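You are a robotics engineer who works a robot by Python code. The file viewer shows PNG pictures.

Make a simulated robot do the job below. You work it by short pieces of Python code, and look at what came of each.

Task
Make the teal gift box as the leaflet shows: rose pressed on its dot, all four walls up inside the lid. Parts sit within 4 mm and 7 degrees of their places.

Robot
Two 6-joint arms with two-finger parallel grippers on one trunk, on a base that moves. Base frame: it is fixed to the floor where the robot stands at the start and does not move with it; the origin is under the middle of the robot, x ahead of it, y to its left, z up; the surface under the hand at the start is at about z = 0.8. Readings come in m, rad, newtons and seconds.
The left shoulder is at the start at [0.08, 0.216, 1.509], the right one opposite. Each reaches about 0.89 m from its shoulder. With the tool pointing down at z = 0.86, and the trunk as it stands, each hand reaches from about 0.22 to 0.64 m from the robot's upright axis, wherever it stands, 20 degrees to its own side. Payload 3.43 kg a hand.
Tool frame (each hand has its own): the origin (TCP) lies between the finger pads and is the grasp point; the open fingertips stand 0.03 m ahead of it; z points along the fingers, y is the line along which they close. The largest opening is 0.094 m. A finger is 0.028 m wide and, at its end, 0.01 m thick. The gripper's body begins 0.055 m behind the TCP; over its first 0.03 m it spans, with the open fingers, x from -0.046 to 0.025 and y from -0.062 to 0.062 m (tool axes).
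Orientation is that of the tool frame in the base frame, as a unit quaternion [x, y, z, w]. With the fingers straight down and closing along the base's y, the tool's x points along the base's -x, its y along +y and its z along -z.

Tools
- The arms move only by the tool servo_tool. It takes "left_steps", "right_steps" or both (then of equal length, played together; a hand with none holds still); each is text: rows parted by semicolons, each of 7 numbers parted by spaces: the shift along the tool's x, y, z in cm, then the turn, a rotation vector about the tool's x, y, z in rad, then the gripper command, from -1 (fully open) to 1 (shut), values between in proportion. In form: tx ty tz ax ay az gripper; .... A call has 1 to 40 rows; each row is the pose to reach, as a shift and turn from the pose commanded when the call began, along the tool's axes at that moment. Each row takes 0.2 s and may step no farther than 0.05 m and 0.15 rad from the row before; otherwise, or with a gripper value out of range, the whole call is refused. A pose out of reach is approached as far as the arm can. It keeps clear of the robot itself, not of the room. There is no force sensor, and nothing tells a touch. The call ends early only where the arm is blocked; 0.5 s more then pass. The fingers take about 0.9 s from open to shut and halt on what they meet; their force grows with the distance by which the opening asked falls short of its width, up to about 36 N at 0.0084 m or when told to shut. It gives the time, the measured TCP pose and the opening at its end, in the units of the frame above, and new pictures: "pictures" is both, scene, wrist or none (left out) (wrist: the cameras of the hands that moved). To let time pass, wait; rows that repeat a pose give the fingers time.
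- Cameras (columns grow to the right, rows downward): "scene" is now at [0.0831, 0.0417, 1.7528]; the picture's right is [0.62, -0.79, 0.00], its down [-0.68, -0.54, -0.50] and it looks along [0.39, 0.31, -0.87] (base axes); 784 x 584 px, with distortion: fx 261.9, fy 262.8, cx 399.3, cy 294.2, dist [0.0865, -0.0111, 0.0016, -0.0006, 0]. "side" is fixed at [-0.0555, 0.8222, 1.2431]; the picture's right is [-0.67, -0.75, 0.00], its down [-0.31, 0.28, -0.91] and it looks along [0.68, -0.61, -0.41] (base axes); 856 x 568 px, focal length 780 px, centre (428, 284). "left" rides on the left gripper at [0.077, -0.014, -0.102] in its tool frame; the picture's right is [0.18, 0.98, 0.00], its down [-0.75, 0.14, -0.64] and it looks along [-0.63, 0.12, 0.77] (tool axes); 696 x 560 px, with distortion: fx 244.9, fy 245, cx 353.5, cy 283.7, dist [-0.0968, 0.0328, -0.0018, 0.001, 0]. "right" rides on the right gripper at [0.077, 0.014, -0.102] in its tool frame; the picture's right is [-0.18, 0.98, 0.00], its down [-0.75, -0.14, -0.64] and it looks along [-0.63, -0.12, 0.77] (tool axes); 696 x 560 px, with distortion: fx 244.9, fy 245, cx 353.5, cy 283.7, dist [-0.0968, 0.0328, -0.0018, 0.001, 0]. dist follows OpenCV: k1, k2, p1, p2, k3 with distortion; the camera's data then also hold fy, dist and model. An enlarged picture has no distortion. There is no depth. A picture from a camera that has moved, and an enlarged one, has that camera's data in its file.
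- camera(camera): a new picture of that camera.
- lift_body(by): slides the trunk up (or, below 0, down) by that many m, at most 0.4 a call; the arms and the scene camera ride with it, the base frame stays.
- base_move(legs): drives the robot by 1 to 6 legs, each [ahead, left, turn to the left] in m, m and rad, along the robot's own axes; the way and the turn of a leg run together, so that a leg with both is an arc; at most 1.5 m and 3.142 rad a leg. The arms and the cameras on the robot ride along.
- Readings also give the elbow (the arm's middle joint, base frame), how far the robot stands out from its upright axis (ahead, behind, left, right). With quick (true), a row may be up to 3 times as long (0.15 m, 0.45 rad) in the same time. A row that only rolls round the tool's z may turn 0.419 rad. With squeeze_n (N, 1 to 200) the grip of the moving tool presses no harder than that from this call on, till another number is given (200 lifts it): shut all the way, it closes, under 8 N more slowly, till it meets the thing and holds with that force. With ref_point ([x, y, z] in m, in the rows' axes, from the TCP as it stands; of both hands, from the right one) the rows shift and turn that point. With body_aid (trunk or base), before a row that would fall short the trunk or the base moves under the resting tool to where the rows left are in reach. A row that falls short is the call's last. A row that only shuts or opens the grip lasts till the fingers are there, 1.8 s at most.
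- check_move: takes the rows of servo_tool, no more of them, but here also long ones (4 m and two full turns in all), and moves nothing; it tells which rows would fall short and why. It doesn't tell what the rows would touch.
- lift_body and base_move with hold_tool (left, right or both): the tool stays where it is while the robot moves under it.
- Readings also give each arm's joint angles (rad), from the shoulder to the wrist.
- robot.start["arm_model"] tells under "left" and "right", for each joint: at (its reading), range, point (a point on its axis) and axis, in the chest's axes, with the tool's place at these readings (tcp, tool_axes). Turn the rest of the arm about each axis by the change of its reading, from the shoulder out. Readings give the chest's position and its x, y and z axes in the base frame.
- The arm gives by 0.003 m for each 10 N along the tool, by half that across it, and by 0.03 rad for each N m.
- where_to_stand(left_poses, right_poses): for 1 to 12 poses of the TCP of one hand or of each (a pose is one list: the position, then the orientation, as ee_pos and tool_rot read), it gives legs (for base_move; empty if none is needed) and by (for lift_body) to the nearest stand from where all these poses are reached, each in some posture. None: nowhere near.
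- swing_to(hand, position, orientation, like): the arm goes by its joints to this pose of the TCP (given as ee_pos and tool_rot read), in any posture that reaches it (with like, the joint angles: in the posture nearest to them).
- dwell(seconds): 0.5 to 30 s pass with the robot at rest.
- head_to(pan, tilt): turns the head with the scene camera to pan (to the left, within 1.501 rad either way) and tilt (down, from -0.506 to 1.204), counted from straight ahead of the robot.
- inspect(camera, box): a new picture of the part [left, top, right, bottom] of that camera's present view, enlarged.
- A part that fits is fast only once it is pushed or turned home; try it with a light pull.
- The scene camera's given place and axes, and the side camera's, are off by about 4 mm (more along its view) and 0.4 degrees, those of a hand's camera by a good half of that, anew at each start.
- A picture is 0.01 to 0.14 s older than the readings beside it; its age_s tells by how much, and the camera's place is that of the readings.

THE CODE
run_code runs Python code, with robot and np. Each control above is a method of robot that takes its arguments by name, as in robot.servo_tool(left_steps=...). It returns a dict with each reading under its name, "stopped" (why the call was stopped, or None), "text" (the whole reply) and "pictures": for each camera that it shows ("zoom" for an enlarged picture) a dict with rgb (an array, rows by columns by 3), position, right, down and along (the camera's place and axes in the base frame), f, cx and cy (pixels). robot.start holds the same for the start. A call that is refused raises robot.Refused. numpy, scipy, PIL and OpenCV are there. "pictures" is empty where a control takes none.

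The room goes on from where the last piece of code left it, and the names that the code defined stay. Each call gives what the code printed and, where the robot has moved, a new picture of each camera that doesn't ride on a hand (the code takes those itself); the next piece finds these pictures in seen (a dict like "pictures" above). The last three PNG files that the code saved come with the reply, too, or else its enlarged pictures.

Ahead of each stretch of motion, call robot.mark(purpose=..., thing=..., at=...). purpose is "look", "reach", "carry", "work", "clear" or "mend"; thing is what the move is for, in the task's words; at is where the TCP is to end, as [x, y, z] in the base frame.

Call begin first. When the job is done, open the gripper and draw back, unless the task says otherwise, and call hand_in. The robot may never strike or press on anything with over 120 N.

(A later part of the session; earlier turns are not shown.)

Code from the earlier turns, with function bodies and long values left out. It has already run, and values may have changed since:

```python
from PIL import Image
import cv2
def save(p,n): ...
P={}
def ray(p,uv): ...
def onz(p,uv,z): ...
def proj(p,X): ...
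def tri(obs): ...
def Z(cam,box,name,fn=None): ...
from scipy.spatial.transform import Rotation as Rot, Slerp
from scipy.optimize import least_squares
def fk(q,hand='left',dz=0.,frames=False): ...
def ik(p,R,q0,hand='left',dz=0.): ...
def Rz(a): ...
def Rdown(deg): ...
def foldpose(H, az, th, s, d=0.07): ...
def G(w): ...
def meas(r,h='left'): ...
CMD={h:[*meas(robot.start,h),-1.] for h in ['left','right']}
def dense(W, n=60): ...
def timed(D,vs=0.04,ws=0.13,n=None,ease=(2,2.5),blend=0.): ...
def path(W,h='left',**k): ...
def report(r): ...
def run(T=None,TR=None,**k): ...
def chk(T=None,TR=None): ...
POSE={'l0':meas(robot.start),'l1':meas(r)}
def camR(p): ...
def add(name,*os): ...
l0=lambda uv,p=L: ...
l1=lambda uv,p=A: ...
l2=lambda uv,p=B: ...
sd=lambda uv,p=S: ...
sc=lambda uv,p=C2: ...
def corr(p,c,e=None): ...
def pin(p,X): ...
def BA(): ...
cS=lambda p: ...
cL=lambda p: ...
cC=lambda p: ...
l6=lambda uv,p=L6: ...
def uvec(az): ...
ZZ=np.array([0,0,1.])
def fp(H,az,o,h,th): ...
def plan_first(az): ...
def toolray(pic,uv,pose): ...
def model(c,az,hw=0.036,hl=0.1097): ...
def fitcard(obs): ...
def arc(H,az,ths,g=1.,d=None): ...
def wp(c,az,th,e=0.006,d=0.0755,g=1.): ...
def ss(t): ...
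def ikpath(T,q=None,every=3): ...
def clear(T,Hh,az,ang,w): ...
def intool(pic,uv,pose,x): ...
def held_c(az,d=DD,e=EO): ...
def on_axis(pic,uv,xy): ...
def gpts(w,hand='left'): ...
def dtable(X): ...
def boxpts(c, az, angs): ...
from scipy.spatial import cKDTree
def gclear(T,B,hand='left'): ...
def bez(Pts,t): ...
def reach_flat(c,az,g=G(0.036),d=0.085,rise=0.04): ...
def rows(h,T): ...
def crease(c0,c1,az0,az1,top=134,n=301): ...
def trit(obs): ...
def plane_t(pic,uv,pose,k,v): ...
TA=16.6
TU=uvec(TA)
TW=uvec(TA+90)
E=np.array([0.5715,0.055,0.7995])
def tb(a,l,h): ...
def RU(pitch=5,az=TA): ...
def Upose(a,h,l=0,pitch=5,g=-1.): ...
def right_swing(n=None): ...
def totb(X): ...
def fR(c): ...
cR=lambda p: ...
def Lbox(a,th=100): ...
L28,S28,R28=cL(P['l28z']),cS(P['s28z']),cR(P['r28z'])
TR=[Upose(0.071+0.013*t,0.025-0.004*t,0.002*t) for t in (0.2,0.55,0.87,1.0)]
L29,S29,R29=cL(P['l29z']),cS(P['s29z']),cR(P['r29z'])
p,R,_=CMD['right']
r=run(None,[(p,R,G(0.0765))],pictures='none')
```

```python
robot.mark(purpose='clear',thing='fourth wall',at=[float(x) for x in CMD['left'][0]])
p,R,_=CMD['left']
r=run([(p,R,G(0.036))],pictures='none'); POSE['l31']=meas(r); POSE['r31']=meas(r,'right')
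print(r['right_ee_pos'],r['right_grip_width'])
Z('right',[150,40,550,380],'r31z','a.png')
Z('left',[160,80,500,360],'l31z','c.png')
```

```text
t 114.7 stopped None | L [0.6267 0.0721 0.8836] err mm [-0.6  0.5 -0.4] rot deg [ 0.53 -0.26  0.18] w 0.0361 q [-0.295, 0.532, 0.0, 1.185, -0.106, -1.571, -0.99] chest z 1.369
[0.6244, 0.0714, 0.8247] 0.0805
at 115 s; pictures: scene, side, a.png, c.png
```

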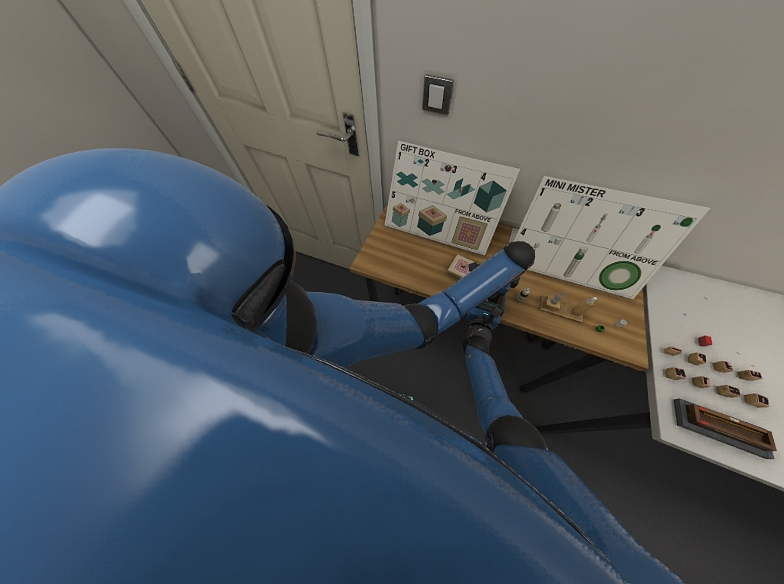

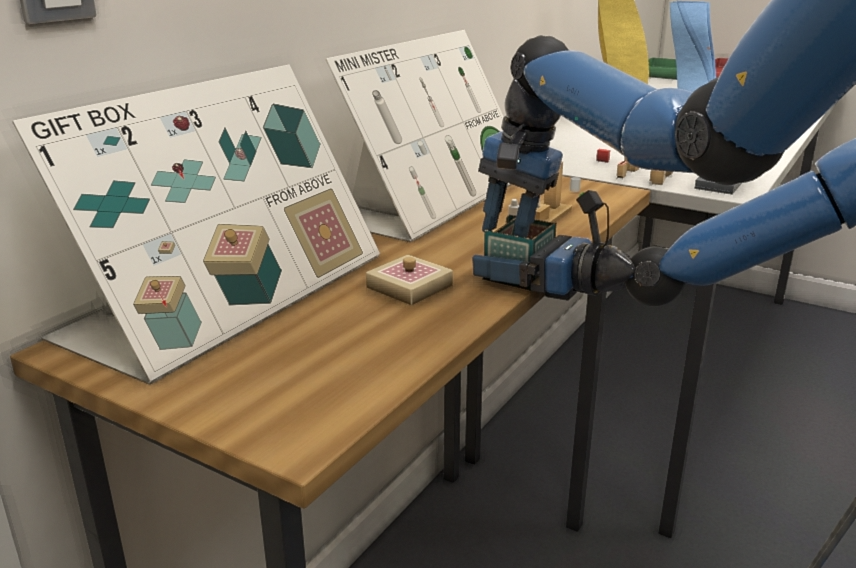

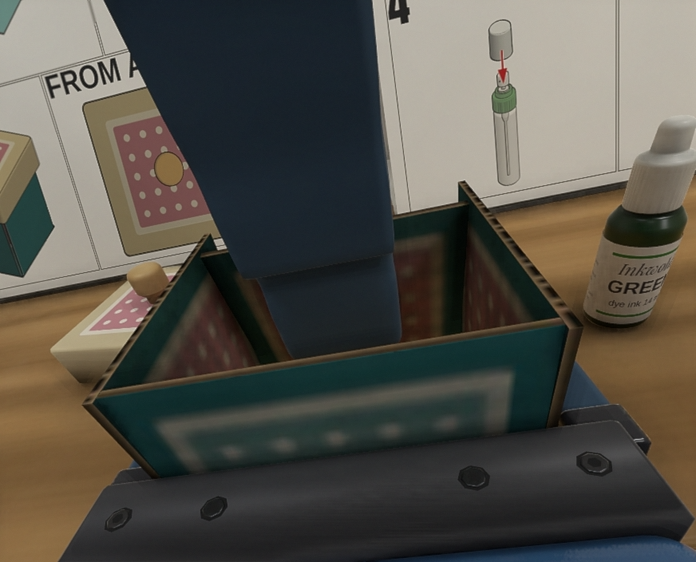

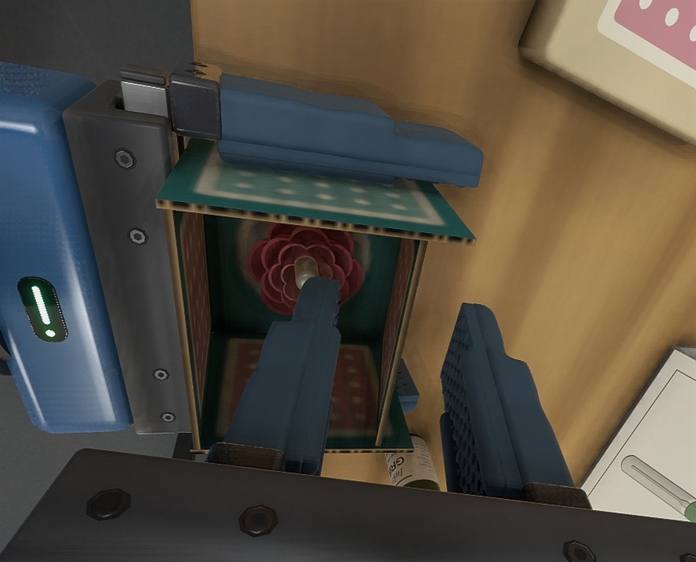

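```python
LC=np.array([0.6832,0.2027,0]); LY=7.2
p,R,_=CMD['left']; g=G(0.036)
Rmid=R@Rot.from_rotvec(Rot.from_matrix(R.T@Rdown(LY)).as_rotvec()*0.12).as_matrix()
T=path([(p-R[:,2]*0.02,R,g),(p-R[:,2]*0.034+[0.003,0.006,0],Rmid,g),(LC+[-0.008,-0.025,0.908],Rdown(LY-10),g),(LC+[0,0,0.884],Rdown(LY),g)],vs=0.025,ws=0.13,blend=0.6)
pr,Rr,_=CMD['right']
B=np.vstack([boxpts(tb(0.0365,0,0.001),TA,[93,90,100,90]),pr+gpts(0.08,'right')@Rr.T])
print(len(T)); gclear(T,B); rc=chk(T)
if rc['text'].startswith('every'):
    robot.mark(purpose='reach',thing='lid',at=[0.6832,0.2027,0.855])
    r=run(T,pictures='none'); POSE['l32']=meas(r); POSE['r32']=meas(r,'right')
    Z('right',[150,40,550,380],'r32z','a.png')
    Z('left',[270,150,440,320],'l32z','c.png')
    Z('side',[350,200,570,330],'s32z','b.png')
```

```text
15
box mm [16. 17. 19. 15. 13. 10.  8.  9. 14. 23. 35. 47. 53. 57. 59.]
table mm [55. 69. 80. 83. 82. 81. 81. 80. 80. 79. 79. 77. 66. 57. 54.]
every row is in reach
t 118.2 stopped None | L [0.6842 0.2041 0.887 ] err mm [1.  1.4 3. ] rot deg [ 0.46 -0.09 -0.09] w 0.0361 q [-0.023, 0.806, 0.0, 0.709, -0.007, -1.511, 0.148] chest z 1.3691
at 118 s; pictures: scene, side, a.png, c.png, b.png
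```

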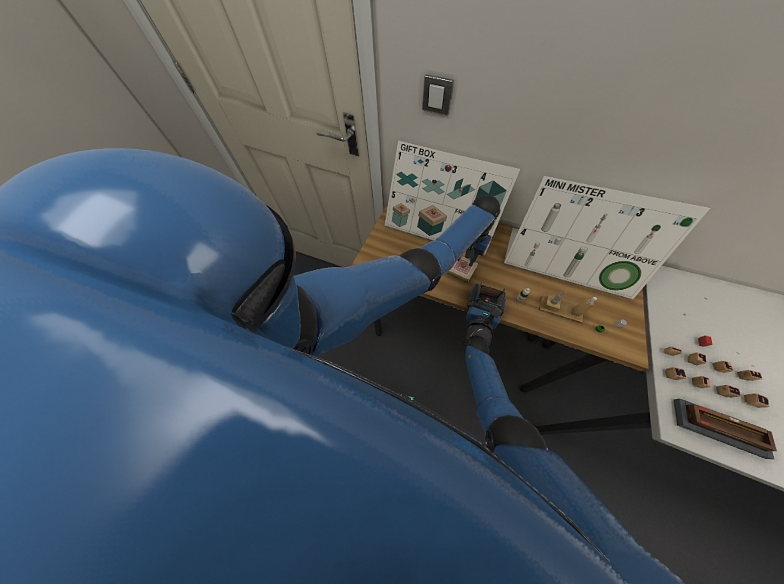

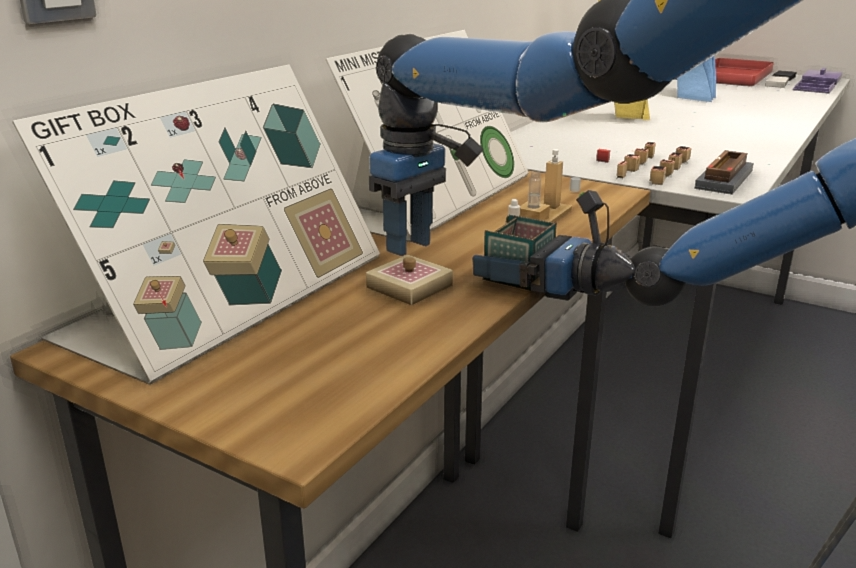

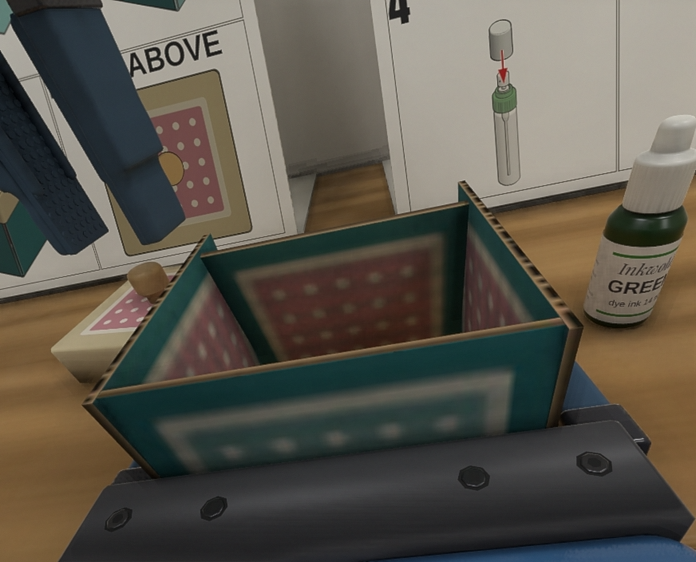

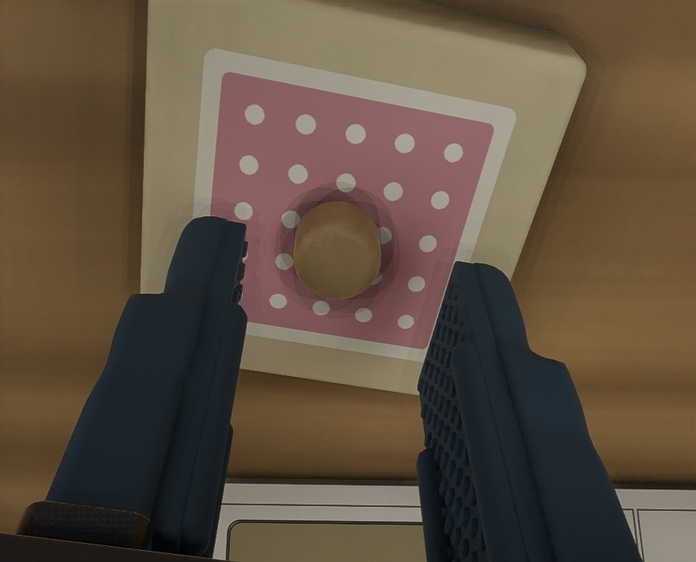

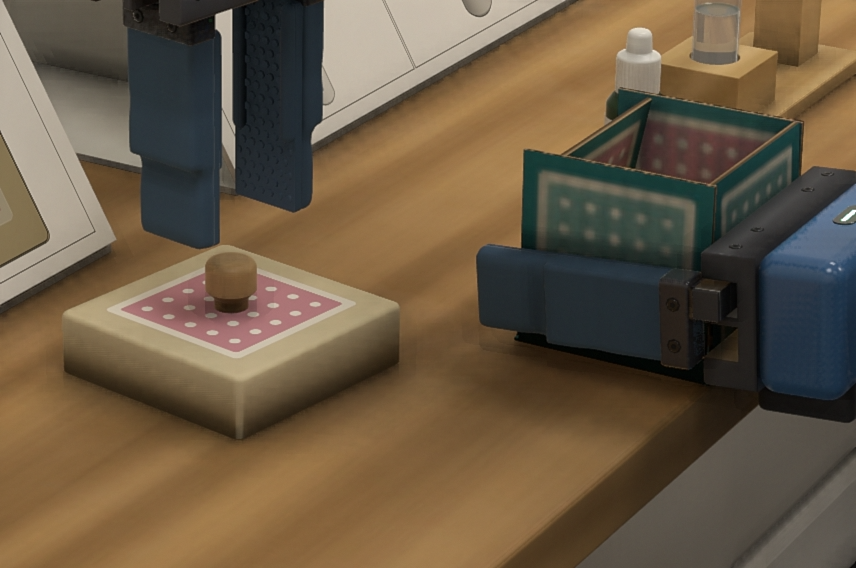

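```python
L32,S32=cL(P['l32z']),cS(P['s32z'])
dl={(-2,-2):(254,114),(-2,-1):(305,124),(-2,0):(355,134),(-2,1):(404,143),(-2,2):(453,153),(-1,-2):(248,165),(-1,-1):(298,174),(-1,1):(393,191),(-1,2):(440,200),(0,2):(428,243),(1,2):(416,284),(2,-1):(278,301),(2,0):(321,308),(2,1):(363,315),(2,2):(405,322)}
dsd={(-2,2):(236,341),(-2,-2):(315,305),(2,2):(147,309)}
def fl(x):
    c=x[:3];u=uvec(x[3]);w=uvec(x[3]+90)
    return np.concatenate([pin(pc,c+x[4]*(i*u+j*w))-uv for pc,d in [(L32,dl),(S32,dsd)] for (i,j),uv in d.items()])
s=least_squares(fl,[0.683,0.203,0.822,7,0.0103]); print(s.x,np.abs(s.fun).max()); lid=s.x
Rl=Rz(np.radians(lid[3]))
for uv in [(147,30),(142,250),(550,175),(520,260),(300,380),(400,392),(450,31),(540,47)]: print(uv,Rl.T@(onz(L32,uv,lid[2]-0.001)-lid[:3]))
print('silhouette',[Rl.T@(onz(S32,uv,0.7985)-lid[:3]) for uv in [(100,389),(200,426),(290,414),(380,371)]])
p,R=POSE['l32']; print('lid - tcp(meas)',lid[:3]-p, 'cam in tool',R.T@(P['l32z']['position']-p))
print('knob',on_axis(S32,(231,258),lid[:2]),on_axis(S32,(231,292),lid[:2]))
```

```text
[0.6828 0.2033 0.8223 7.0363 0.0103] 1.8666912637000337
(147, 30) [-0.0318 -0.0421 -0.001 ]
(142, 250) [ 0.0138 -0.042  -0.001 ]
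(550, 175) [-0.0194  0.0423 -0.001 ]
(520, 260) [ 0.0006  0.0426 -0.001 ]
(300, 380) [ 0.0429 -0.0016 -0.001 ]
(400, 392) [ 0.042   0.0244 -0.001 ]
(450, 31) [-0.0422  0.014  -0.001 ]
(540, 47) [-0.0427  0.0316 -0.001 ]
silhouette [array([ 0.0227,  0.0422, -0.0238]), array([-0.0232,  0.0407, -0.0238]), array([-0.0397,  0.0138, -0.0238]), array([-0.0403, -0.0329, -0.0238])]
lid - tcp(meas) [-0.0014 -0.0008 -0.0647] cam in tool [ 0.0771 -0.0145 -0.1003]
knob [0.6826 0.2031 0.8404] [0.6827 0.2032 0.8277]
at 118 s; pictures: none, as the robot has not moved
```

```python
R32=cR(P['r32z']); L31=cL(P['l31z'])
cor={'ln':[(R32,(87,404)),(S32,(714,185)),(L31,(157,203))],'lf':[(R32,(208,236)),(S32,(525,150)),(L31,(475,239))],'rf':[(R32,(462,182)),(S32,(617,90)),(L31,(413,449))],'rn':[(R32,(578,327)),(S32,(802,122)),(L31,(190,451))]}
CO={}
for k,v in cor.items():
    X,res=tri(v); CO[k]=X; print(k,totb(X),res)
ctr=np.mean(list(CO.values()),0); d=CO['lf']-CO['ln']+CO['rf']-CO['rn']; d2=CO['ln']-CO['rn']+CO['lf']-CO['rf']
print(ctr,totb(ctr),np.degrees(np.arctan2(d[1],d[0])),np.degrees(np.arctan2(d2[1],d2[0]))-90)
pg=np.array([0.682,0.202,0.8528])
T=path([(pg,Rdown(7.0),G(0.036))],vs=0.014)
r=run(T,pictures='none')
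if not r['stopped']:
    r=run([(pg,Rdown(7.0),1.)],squeeze_n=25,pictures='none'); POSE['l33']=meas(r)
Z('left',[250,150,460,340],'l33z','a.png')
Z('side',[350,220,480,320],'s33z','b.png')
```

```text
ln [0.0022 0.037  0.0726] [0.0011, 0.0013, 0.0009]
lf [0.0743 0.0374 0.071 ] [0.0008, 0.001, 0.0009]
rf [ 0.0752 -0.0374  0.0707] [0.0003, 0.0009, 0.0008]
rn [ 0.002  -0.037   0.0726] [0.0008, 0.0011, 0.0006]
[0.6083 0.066  0.8712] [ 0.0384 -0.      0.0717] 16.622794306995488 16.86731763162946
t 119.5 stopped None | L [0.682  0.2016 0.8544] err mm [-0.  -0.4  1.6] rot deg [ 0.49 -0.43 -0.  ] w 0.0361 q [-0.026, 0.848, 0.0, 0.525, -0.009, -1.368, 0.15] chest z 1.3691
t 122.0 stopped None | L [0.682  0.2017 0.8548] err mm [ 0.  -0.3  2. ] rot deg [ 0.49 -0.43  0.11] w 0.0164 q [-0.026, 0.848, 0.0, 0.525, -0.009, -1.368, 0.15] chest z 1.3691
at 122 s; pictures: scene, side, a.png, b.png
```

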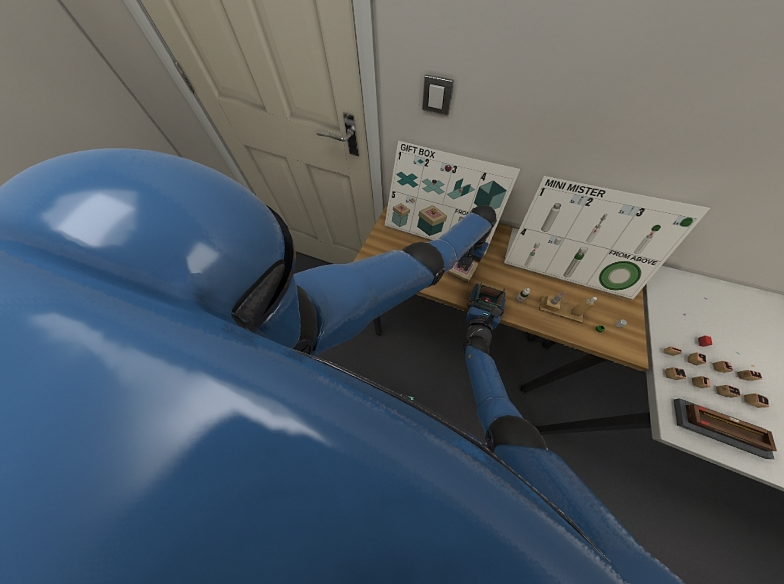

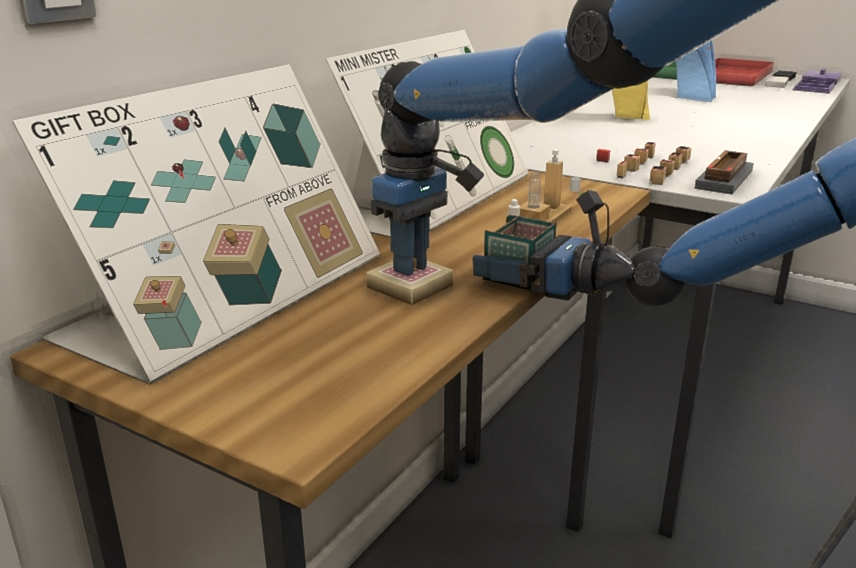

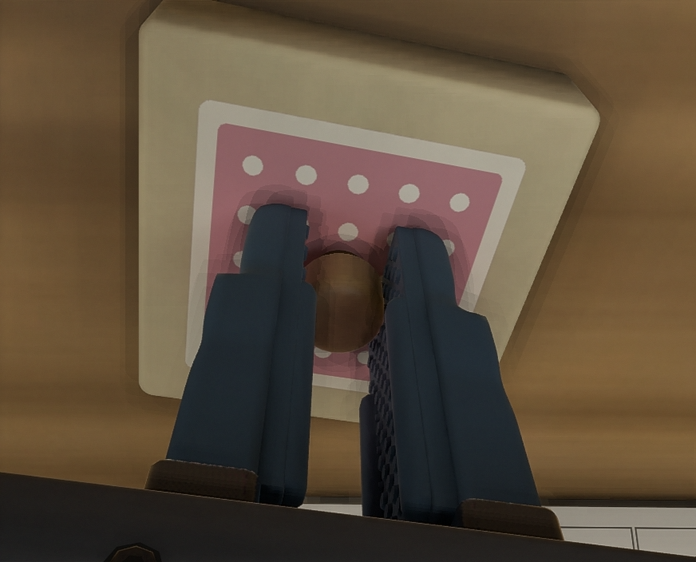

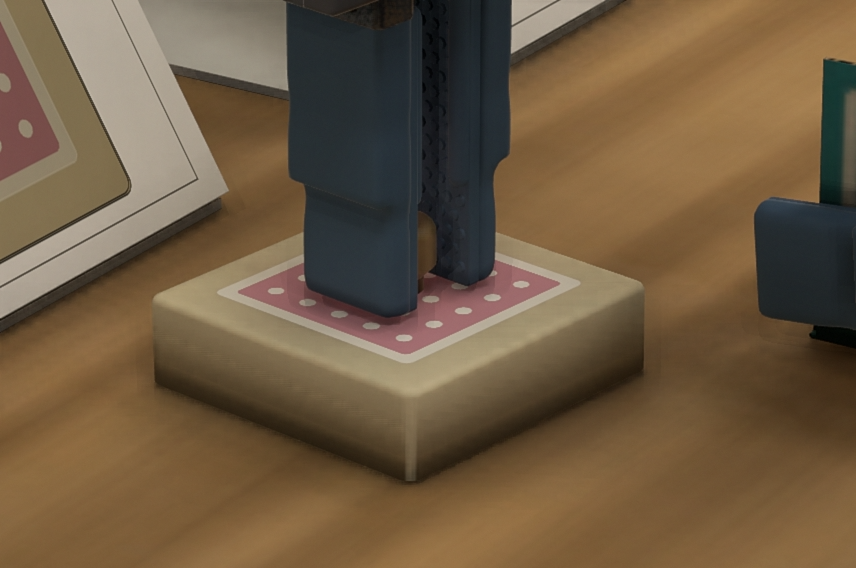

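```python
pt=tb(0.0367,0,0)-[0.0005,0.0007,0]; pt[2]=0.9305
T=path([(pg+[-0.004,-0.002,0.06],Rdown(8),1.),(pg+[-0.015,-0.018,0.092],Rdown(10),1.),(pt+[0.006,0.012,0.013],Rdown(16.2),1.),(pt,Rdown(16.7),1.)],vs=0.025,blend=0.5,ease=(2,3))
pr,Rr,gr=CMD['right']; piv=tb(0.075,0,0)
def rotabout(p,R,piv,axis,deg):
    Q=Rot.from_rotvec(axis*np.radians(deg)).as_matrix(); return piv+Q@(p-piv),Q@R
TR=[(*rotabout(pr,Rr,piv,TW,-1.3*ss((i+1)/len(T))),gr) for i in range(len(T))]
print(len(T),TR[-1][0]-pr)
lidp=np.array([[a,b,0.0543] for a in np.linspace(-.042,.042,9) for b in np.linspace(-.042,.042,9)])
print([round(cKDTree(B).query(p+lidp@R.T)[0].min()*1000) for p,R,g in T])
rc=chk(T,TR)
if rc['text'].startswith('every'):
    robot.mark(purpose='carry',thing='lid',at=[float(x) for x in pt])
    r=run(T,TR,pictures='none'); POSE['l34']=meas(r); POSE['r34']=meas(r,'right'); print(r['right_grip_width'])
    Z('right',[150,20,550,380],'r34z','a.png')
    Z('left',[230,100,480,340],'l34z','c.png')
    Z('side',[455,185,595,295],'s34z','b.png')
```

```text
12 [-0.0005 -0.0002 -0.0005]
[28, 26, 28, 35, 26, 18, 18, 18, 17, 14, 7, 4]
every row is in reach
t 124.8 stopped None | L [0.6065 0.0648 0.9296] err mm [ 0.3  0.  -0.9] rot deg [ 0.26 -0.19 -0.02] w 0.0164 q [-0.283, 0.585, 0.0, 1.251, -0.007, -1.834, 0.571] chest z 1.369
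0.0805
at 125 s; pictures: scene, side, a.png, c.png, b.png
```

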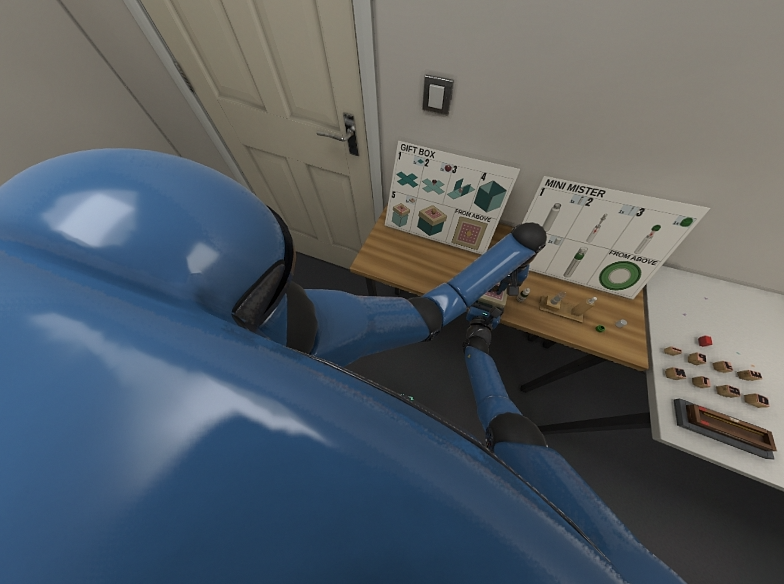

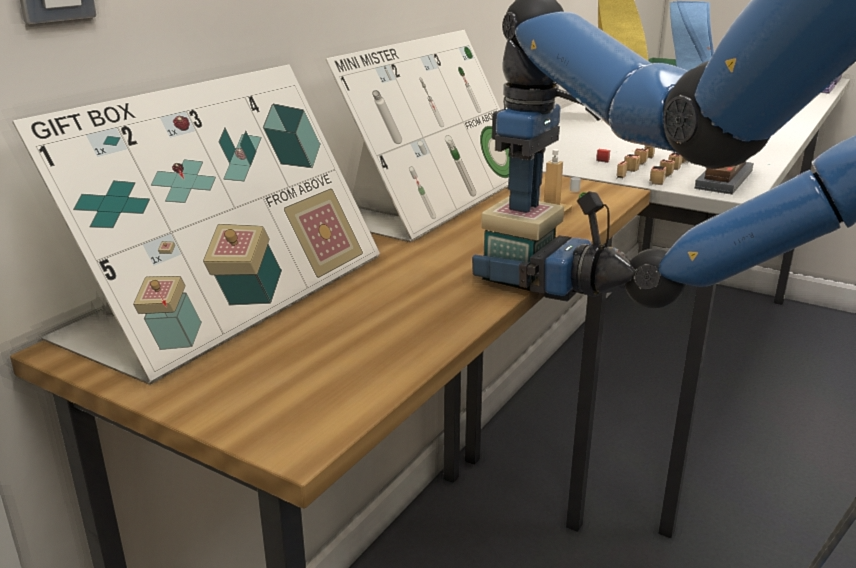

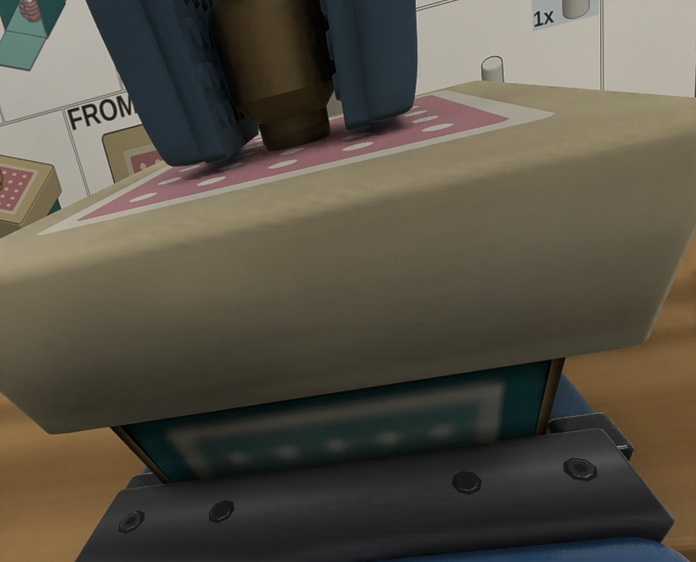

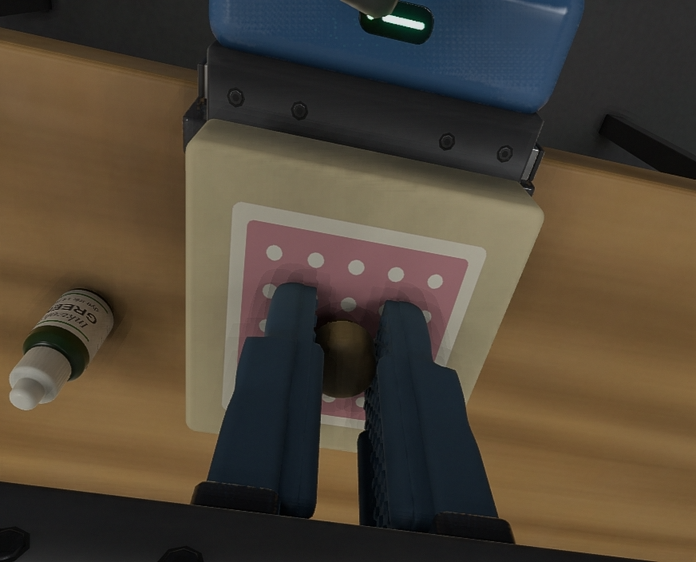

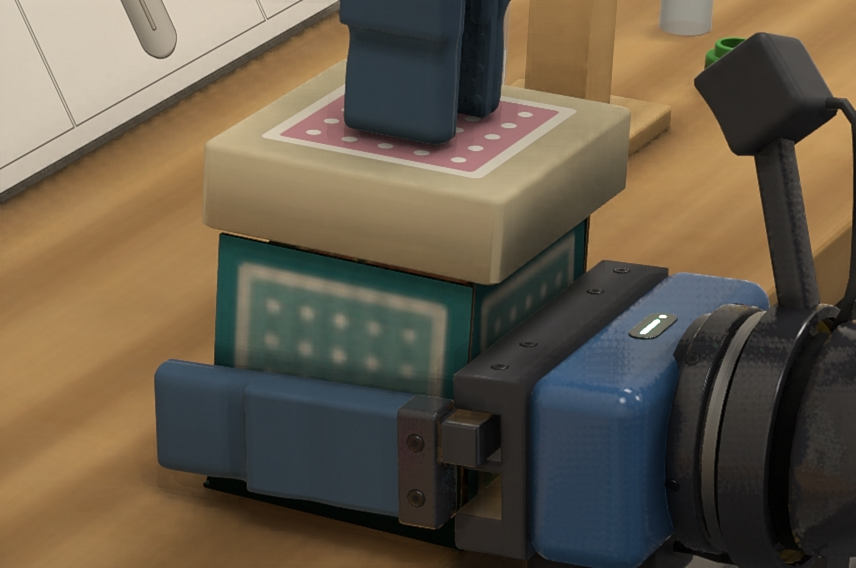

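```python
L34,S34,R34=cL(P['l34z']),cS(P['s34z']),cR(P['r34z'])
dl={(-2,-2):(274,253),(-2,-1):(316,260),(-2,0):(356,267),(-2,1):(396,274),(-2,2):(435,281),(-1,0):(348,304)}
dsd={(-2,2):(458,159),(-2,1):(475,148),(-2,0):(492,136),(-2,-1):(508,125),(-2,-2):(524,114),(-1,2):(421,152),(0,2):(385,146),(1,2):(349,139),(2,2):(314,132)}
def fl(x):
    Rl=Rz(np.radians(x[3]))@Rot.from_euler('xy',x[4:6],degrees=True).as_matrix()
    return np.concatenate([pin(pc,x[:3]+Rl@[lid[4]*i,lid[4]*j,0])-uv for pc,d in [(L34,dl),(S34,dsd)] for (i,j),uv in d.items()])
s=least_squares(fl,[*pt[:2],0.9,16.7,0,0]); print(totb(s.x[:3]),s.x[3:],np.abs(s.fun).max()); lid2=s.x
TF=(E,Rz(np.radians(TA)))
print('box far-left top',plane_t(S34,(221,234),TF,1,0.0377),'near-left top',plane_t(S34,(473,287),TF,1,0.0377))
print('lid left rim',plane_t(S34,(204,224),TF,1,0.041),plane_t(S34,(490,285),TF,1,0.0415))
print('right cam: lid corners',plane_t(R34,(50,433),TF,0,-0.0045),plane_t(R34,(647,340),TF,0,-0.0045))
print('right cam: wall outer edges',plane_t(R34,(110,428),TF,0,0.0005),plane_t(R34,(565,359),TF,0,0.0005))
print('left cam: screws',[plane_t(L34,uv,POSE['r34'],0,0.024) for uv in [(236,97),(300,111),(447,142),(504,154)]])
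im=P['s34z']['rgb'].copy()
for k,X in CO.items():
    X2=rotabout(X,np.eye(3),piv,TW,-1.3)[0]; cv2.circle(im,tuple(int(round(v)) for v in pin(S34,X2)),3,(255,0,0),-1); print(k,totb(X2))
Image.fromarray(im).save('a.png')
```

```text
[0.0369 0.     0.0988] [17.0265 -0.1095  0.5123] 1.7401794035753255
box far-left top [0.0742 0.0377 0.0725] near-left top [0.0022 0.0377 0.0725]
lid left rim [0.0775 0.041  0.0757] [-0.004   0.0415  0.0756]
right cam: lid corners [-0.0045  0.0421  0.0747] [-0.0045 -0.0437  0.0753]
right cam: wall outer edges [0.0005 0.0381 0.0697] [ 0.0005 -0.0371  0.07  ]
left cam: screws [array([ 0.024 ,  0.0384, -0.064 ]), array([ 0.024 ,  0.0206, -0.0638]), array([ 0.024 , -0.0224, -0.0637]), array([ 0.024 , -0.0398, -0.0636])]
ln [0.0006 0.037  0.0709]
lf [0.0727 0.0374 0.0709]
rf [ 0.0736 -0.0374  0.0707]
rn [ 0.0004 -0.037   0.0709]
at 125 s; pictures: a.png
```

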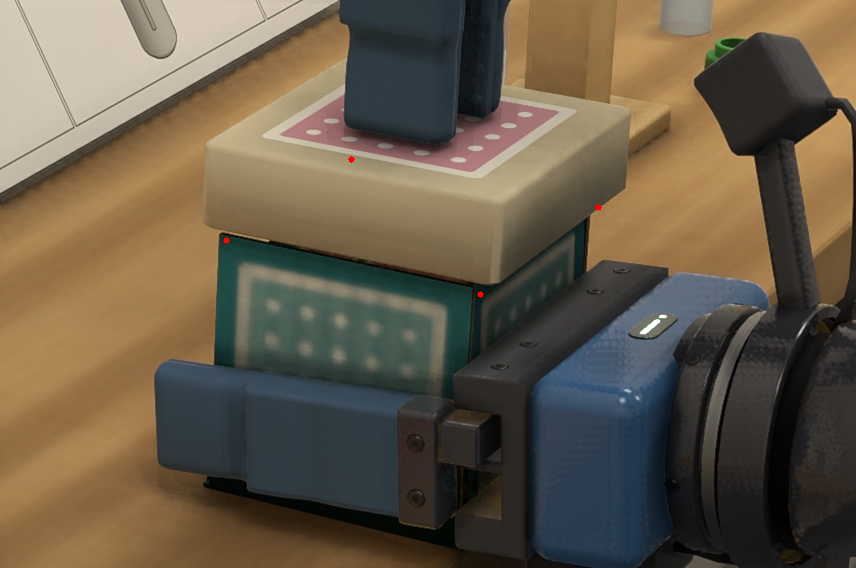

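```python
pc=pt+TU*0.0008+TW*0.0008; Rc=Rdown(16.45)
robot.mark(purpose='work',thing='lid',at=[float(x) for x in pc-ZZ*0.028])
T=[(pc-ZZ*d,Rc,1.) for d in (0.0008,0.003,0.006,0.008)]
r=run(T,pictures='none'); POSE['l35']=meas(r); POSE['r35']=meas(r,'right'); print(r['right_grip_width'],r['right_ee_pos'])
Z('right',[100,40,600,400],'r35z','a.png')
Z('left',[230,100,480,340],'l35z','c.png')
Z('side',[455,185,595,295],'s35z','b.png')
```

```text
t 125.9 stopped None | L [0.6061 0.0651 0.9234] err mm [-0.6 -0.7  0.9] rot deg [ 0.26 -0.19  0.1 ] w 0.0164 q [-0.281, 0.583, 0.0, 1.23, -0.007, -1.813, 0.569] chest z 1.3691
0.0805 [0.6241, 0.0718, 0.8253]
at 126 s; pictures: scene, side, a.png, c.png, b.png
```

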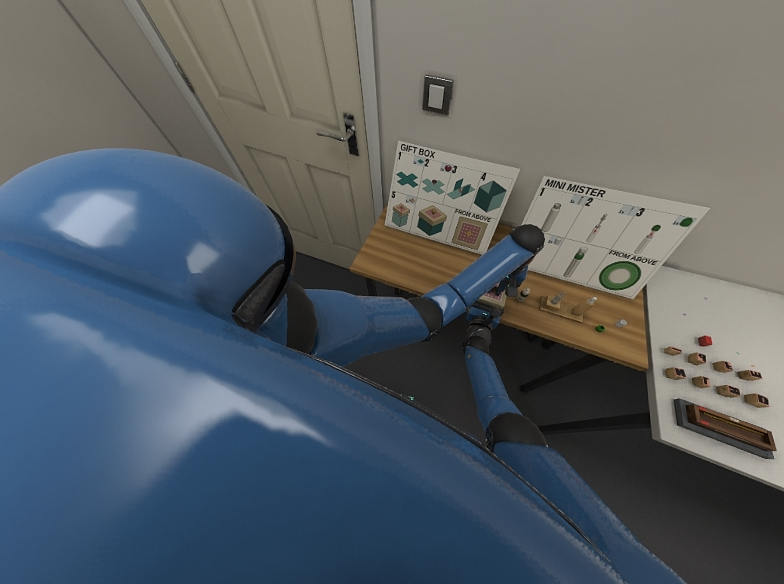

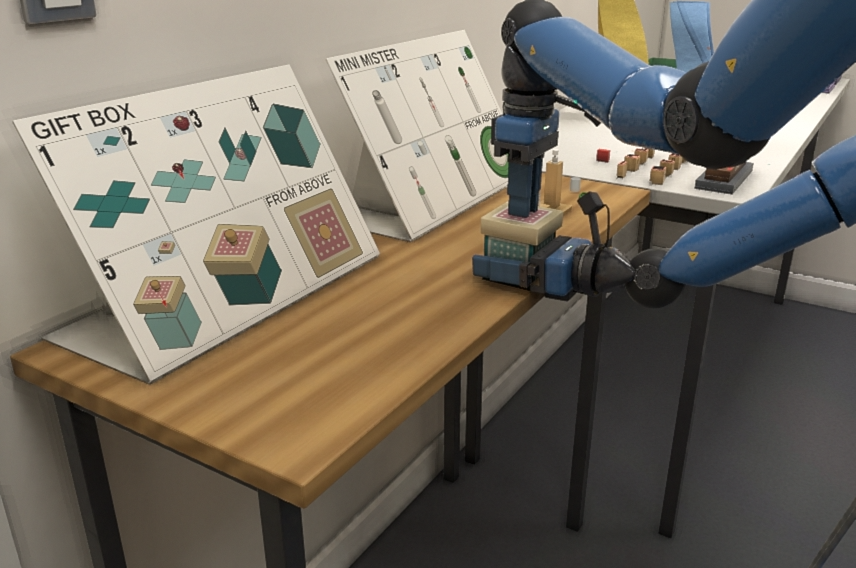

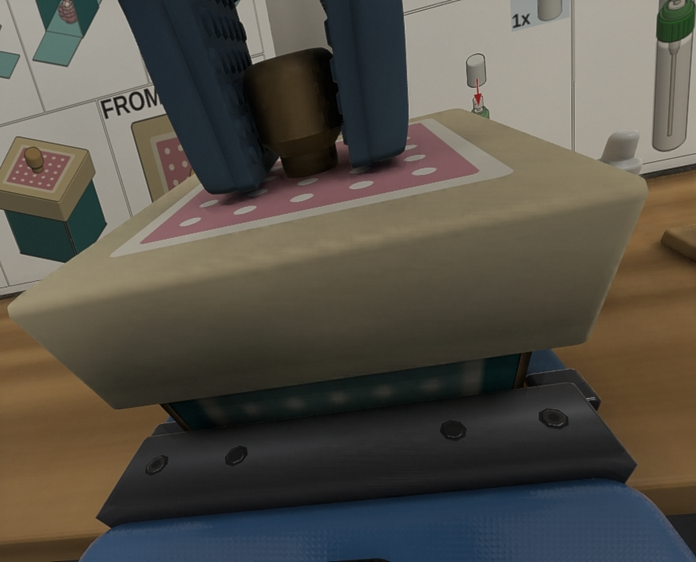

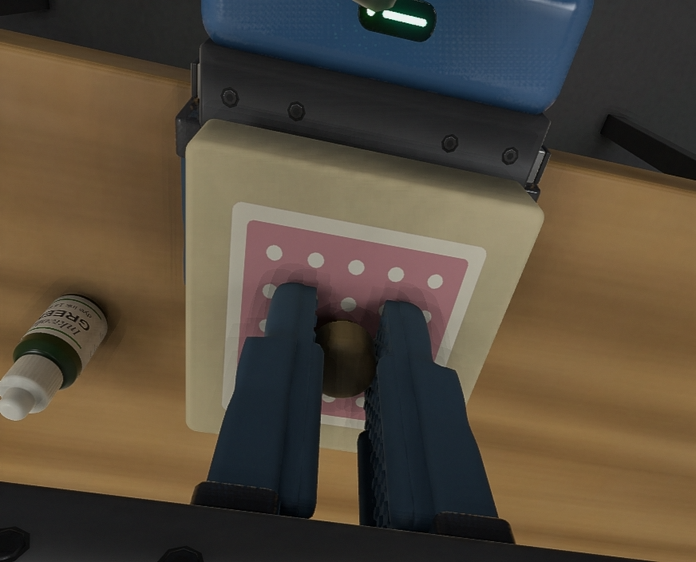

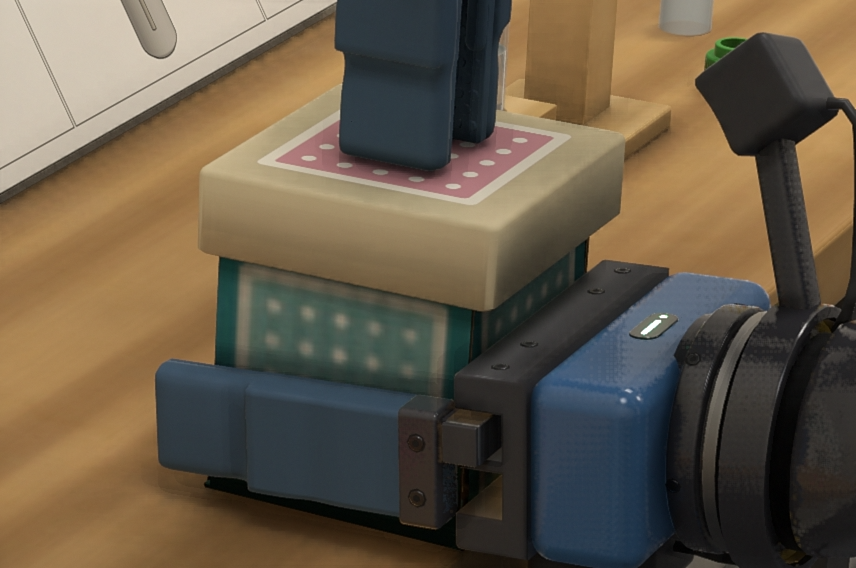

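```python
S35=cS(P['s35z'])
palm=plane_t(S35,(456,375),TF,1,0.047); rim=plane_t(S35,(487,310),TF,1,0.0415); print(palm,rim)
dn=float(min(0.011,rim[2]-palm[2]-0.0035)); print(dn)
T=[(pc-ZZ*(0.008+dn*t),Rc,1.) for t in (0.25,0.65,0.92,1.0)]
r=run(T,pictures='none'); POSE['l36']=meas(r)
Z('side',[455,185,595,295],'s36z','a.png')
ok=(not r['stopped']) and r['left_ee_pos'][2]-CMD['left'][0][2]<0.0035
print(ok)
if ok:
    pr,Rr,gr=CMD['right']
    pe=pr-TU*0.125
    robot.mark(purpose='clear',thing='teal gift box',at=[float(x) for x in pe])
    r=run(None,[(pr,Rr,-1.)],pictures='none'); POSE['r37']=meas(r,'right'); print(r['right_grip_width'])
    Z('side',[455,185,595,295],'s37z','b.png')
    Z('right',[100,40,600,400],'r37z','c.png')
```

```text
[0.0014 0.047  0.052 ] [-0.0036  0.0415  0.0688]
0.011
t 126.8 stopped None | L [0.6067 0.0661 0.912 ] err mm [-0.   0.3  0.5] rot deg [ 0.26 -0.19  0.1 ] w 0.0164 q [-0.281, 0.579, 0.0, 1.203, -0.007, -1.782, 0.569] chest z 1.3691
True
t 128.2 stopped None | L [0.6067 0.0661 0.9115] err mm [-0.   0.3  0. ] rot deg [ 0.26 -0.19  0.1 ] w 0.0164 q [-0.281, 0.578, 0.0, 1.206, -0.007, -1.782, 0.569] chest z 1.3691
0.0942
at 128 s; pictures: scene, side, a.png, b.png, c.png
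```

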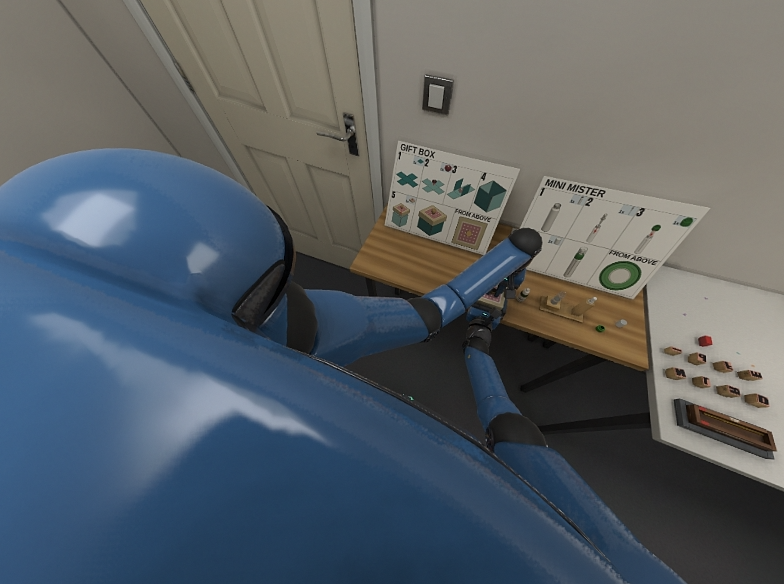

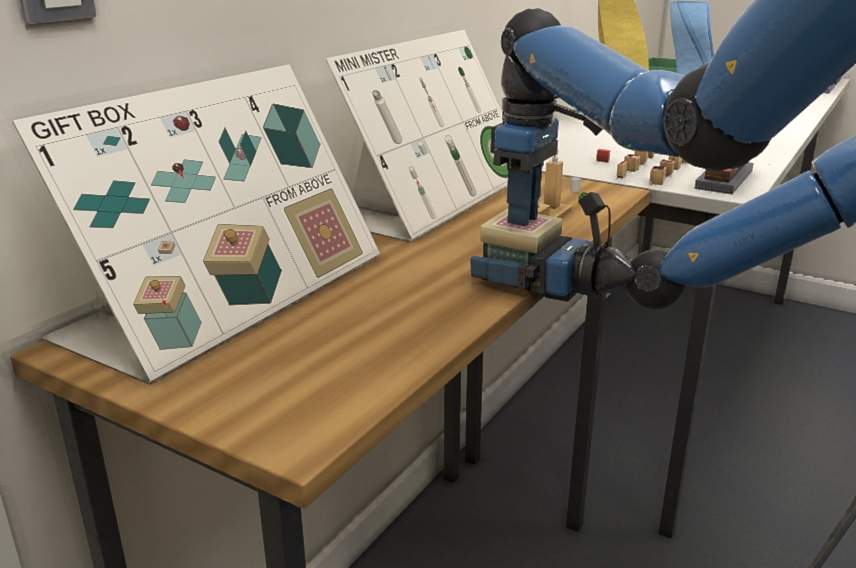

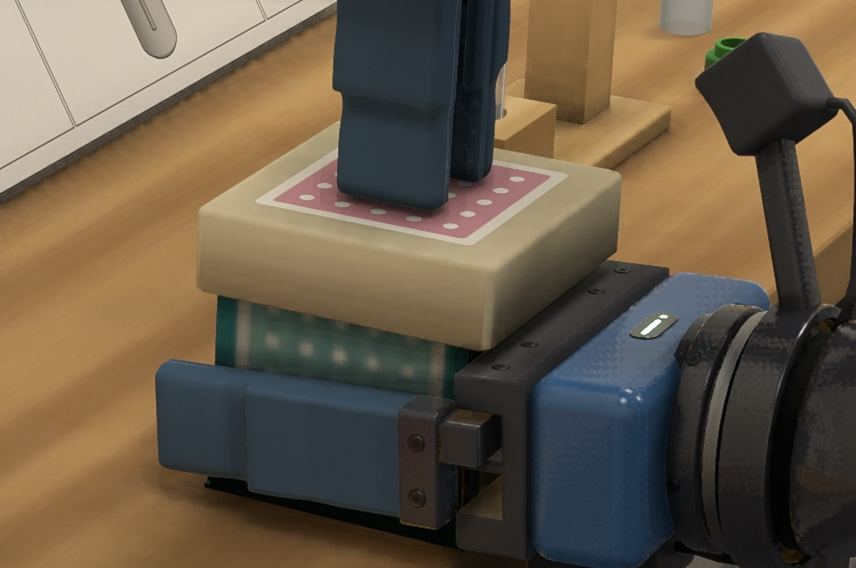

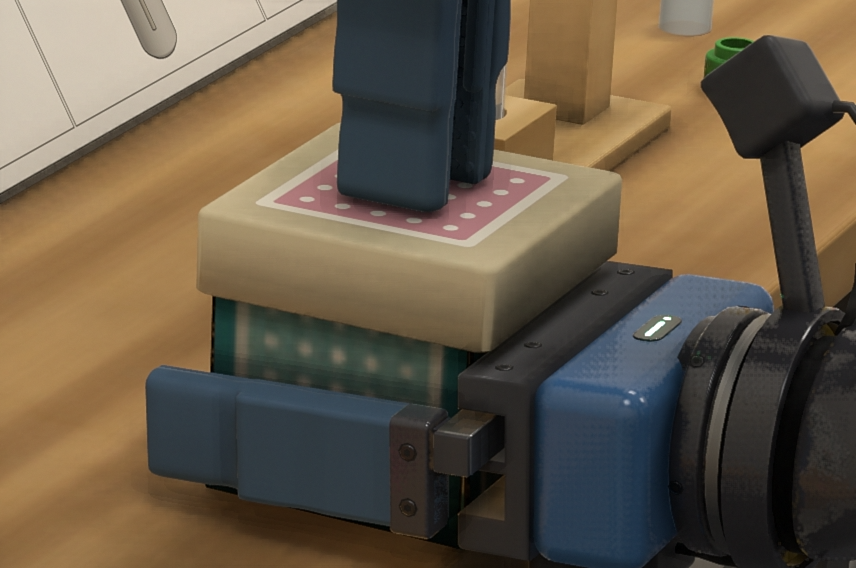

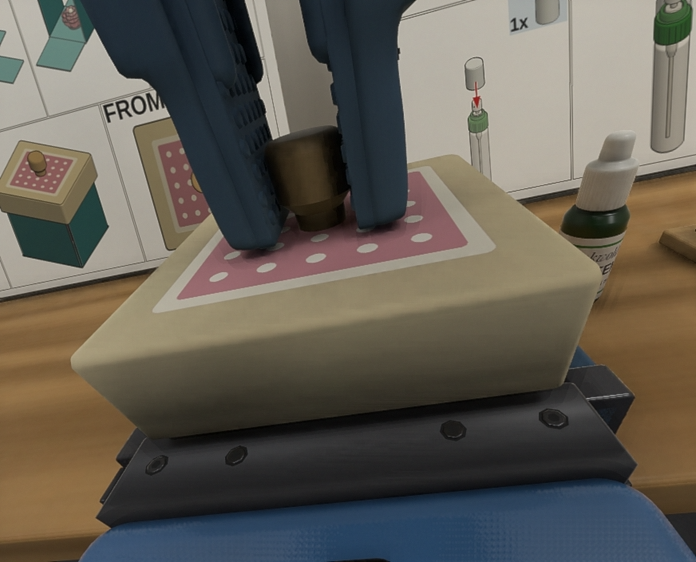

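```python
TR=path([(pe,Rr,-1.)],h='right',vs=0.022,n=10)
p0=CMD['left'][0].copy()
T=[(p0-ZZ*d,Rc,1.) for d in (0,0,0,0.001,0.003,0.0055,0.008,0.010,0.0115,0.012)]
robot.mark(purpose='work',thing='lid',at=[float(x) for x in T[-1][0]])
r=run(T,TR,pictures='none'); POSE['l38']=meas(r); POSE['r38']=meas(r,'right')
Z('right',[220,60,480,300],'r38z','a.png')
Z('left',[230,100,480,340],'l38z','c.png')
Z('side',[455,195,595,305],'s38z','b.png')
```

```text
t 131.2 stopped None | L [0.6074 0.0647 0.9072] err mm [ 0.7 -1.1  7.7] rot deg [ 0.5  -0.27  0.23] w 0.0164 q [-0.281, 0.579, 0.0, 1.185, -0.009, -1.759, 0.569] chest z 1.3683
at 131 s; pictures: scene, side, a.png, c.png, b.png
```

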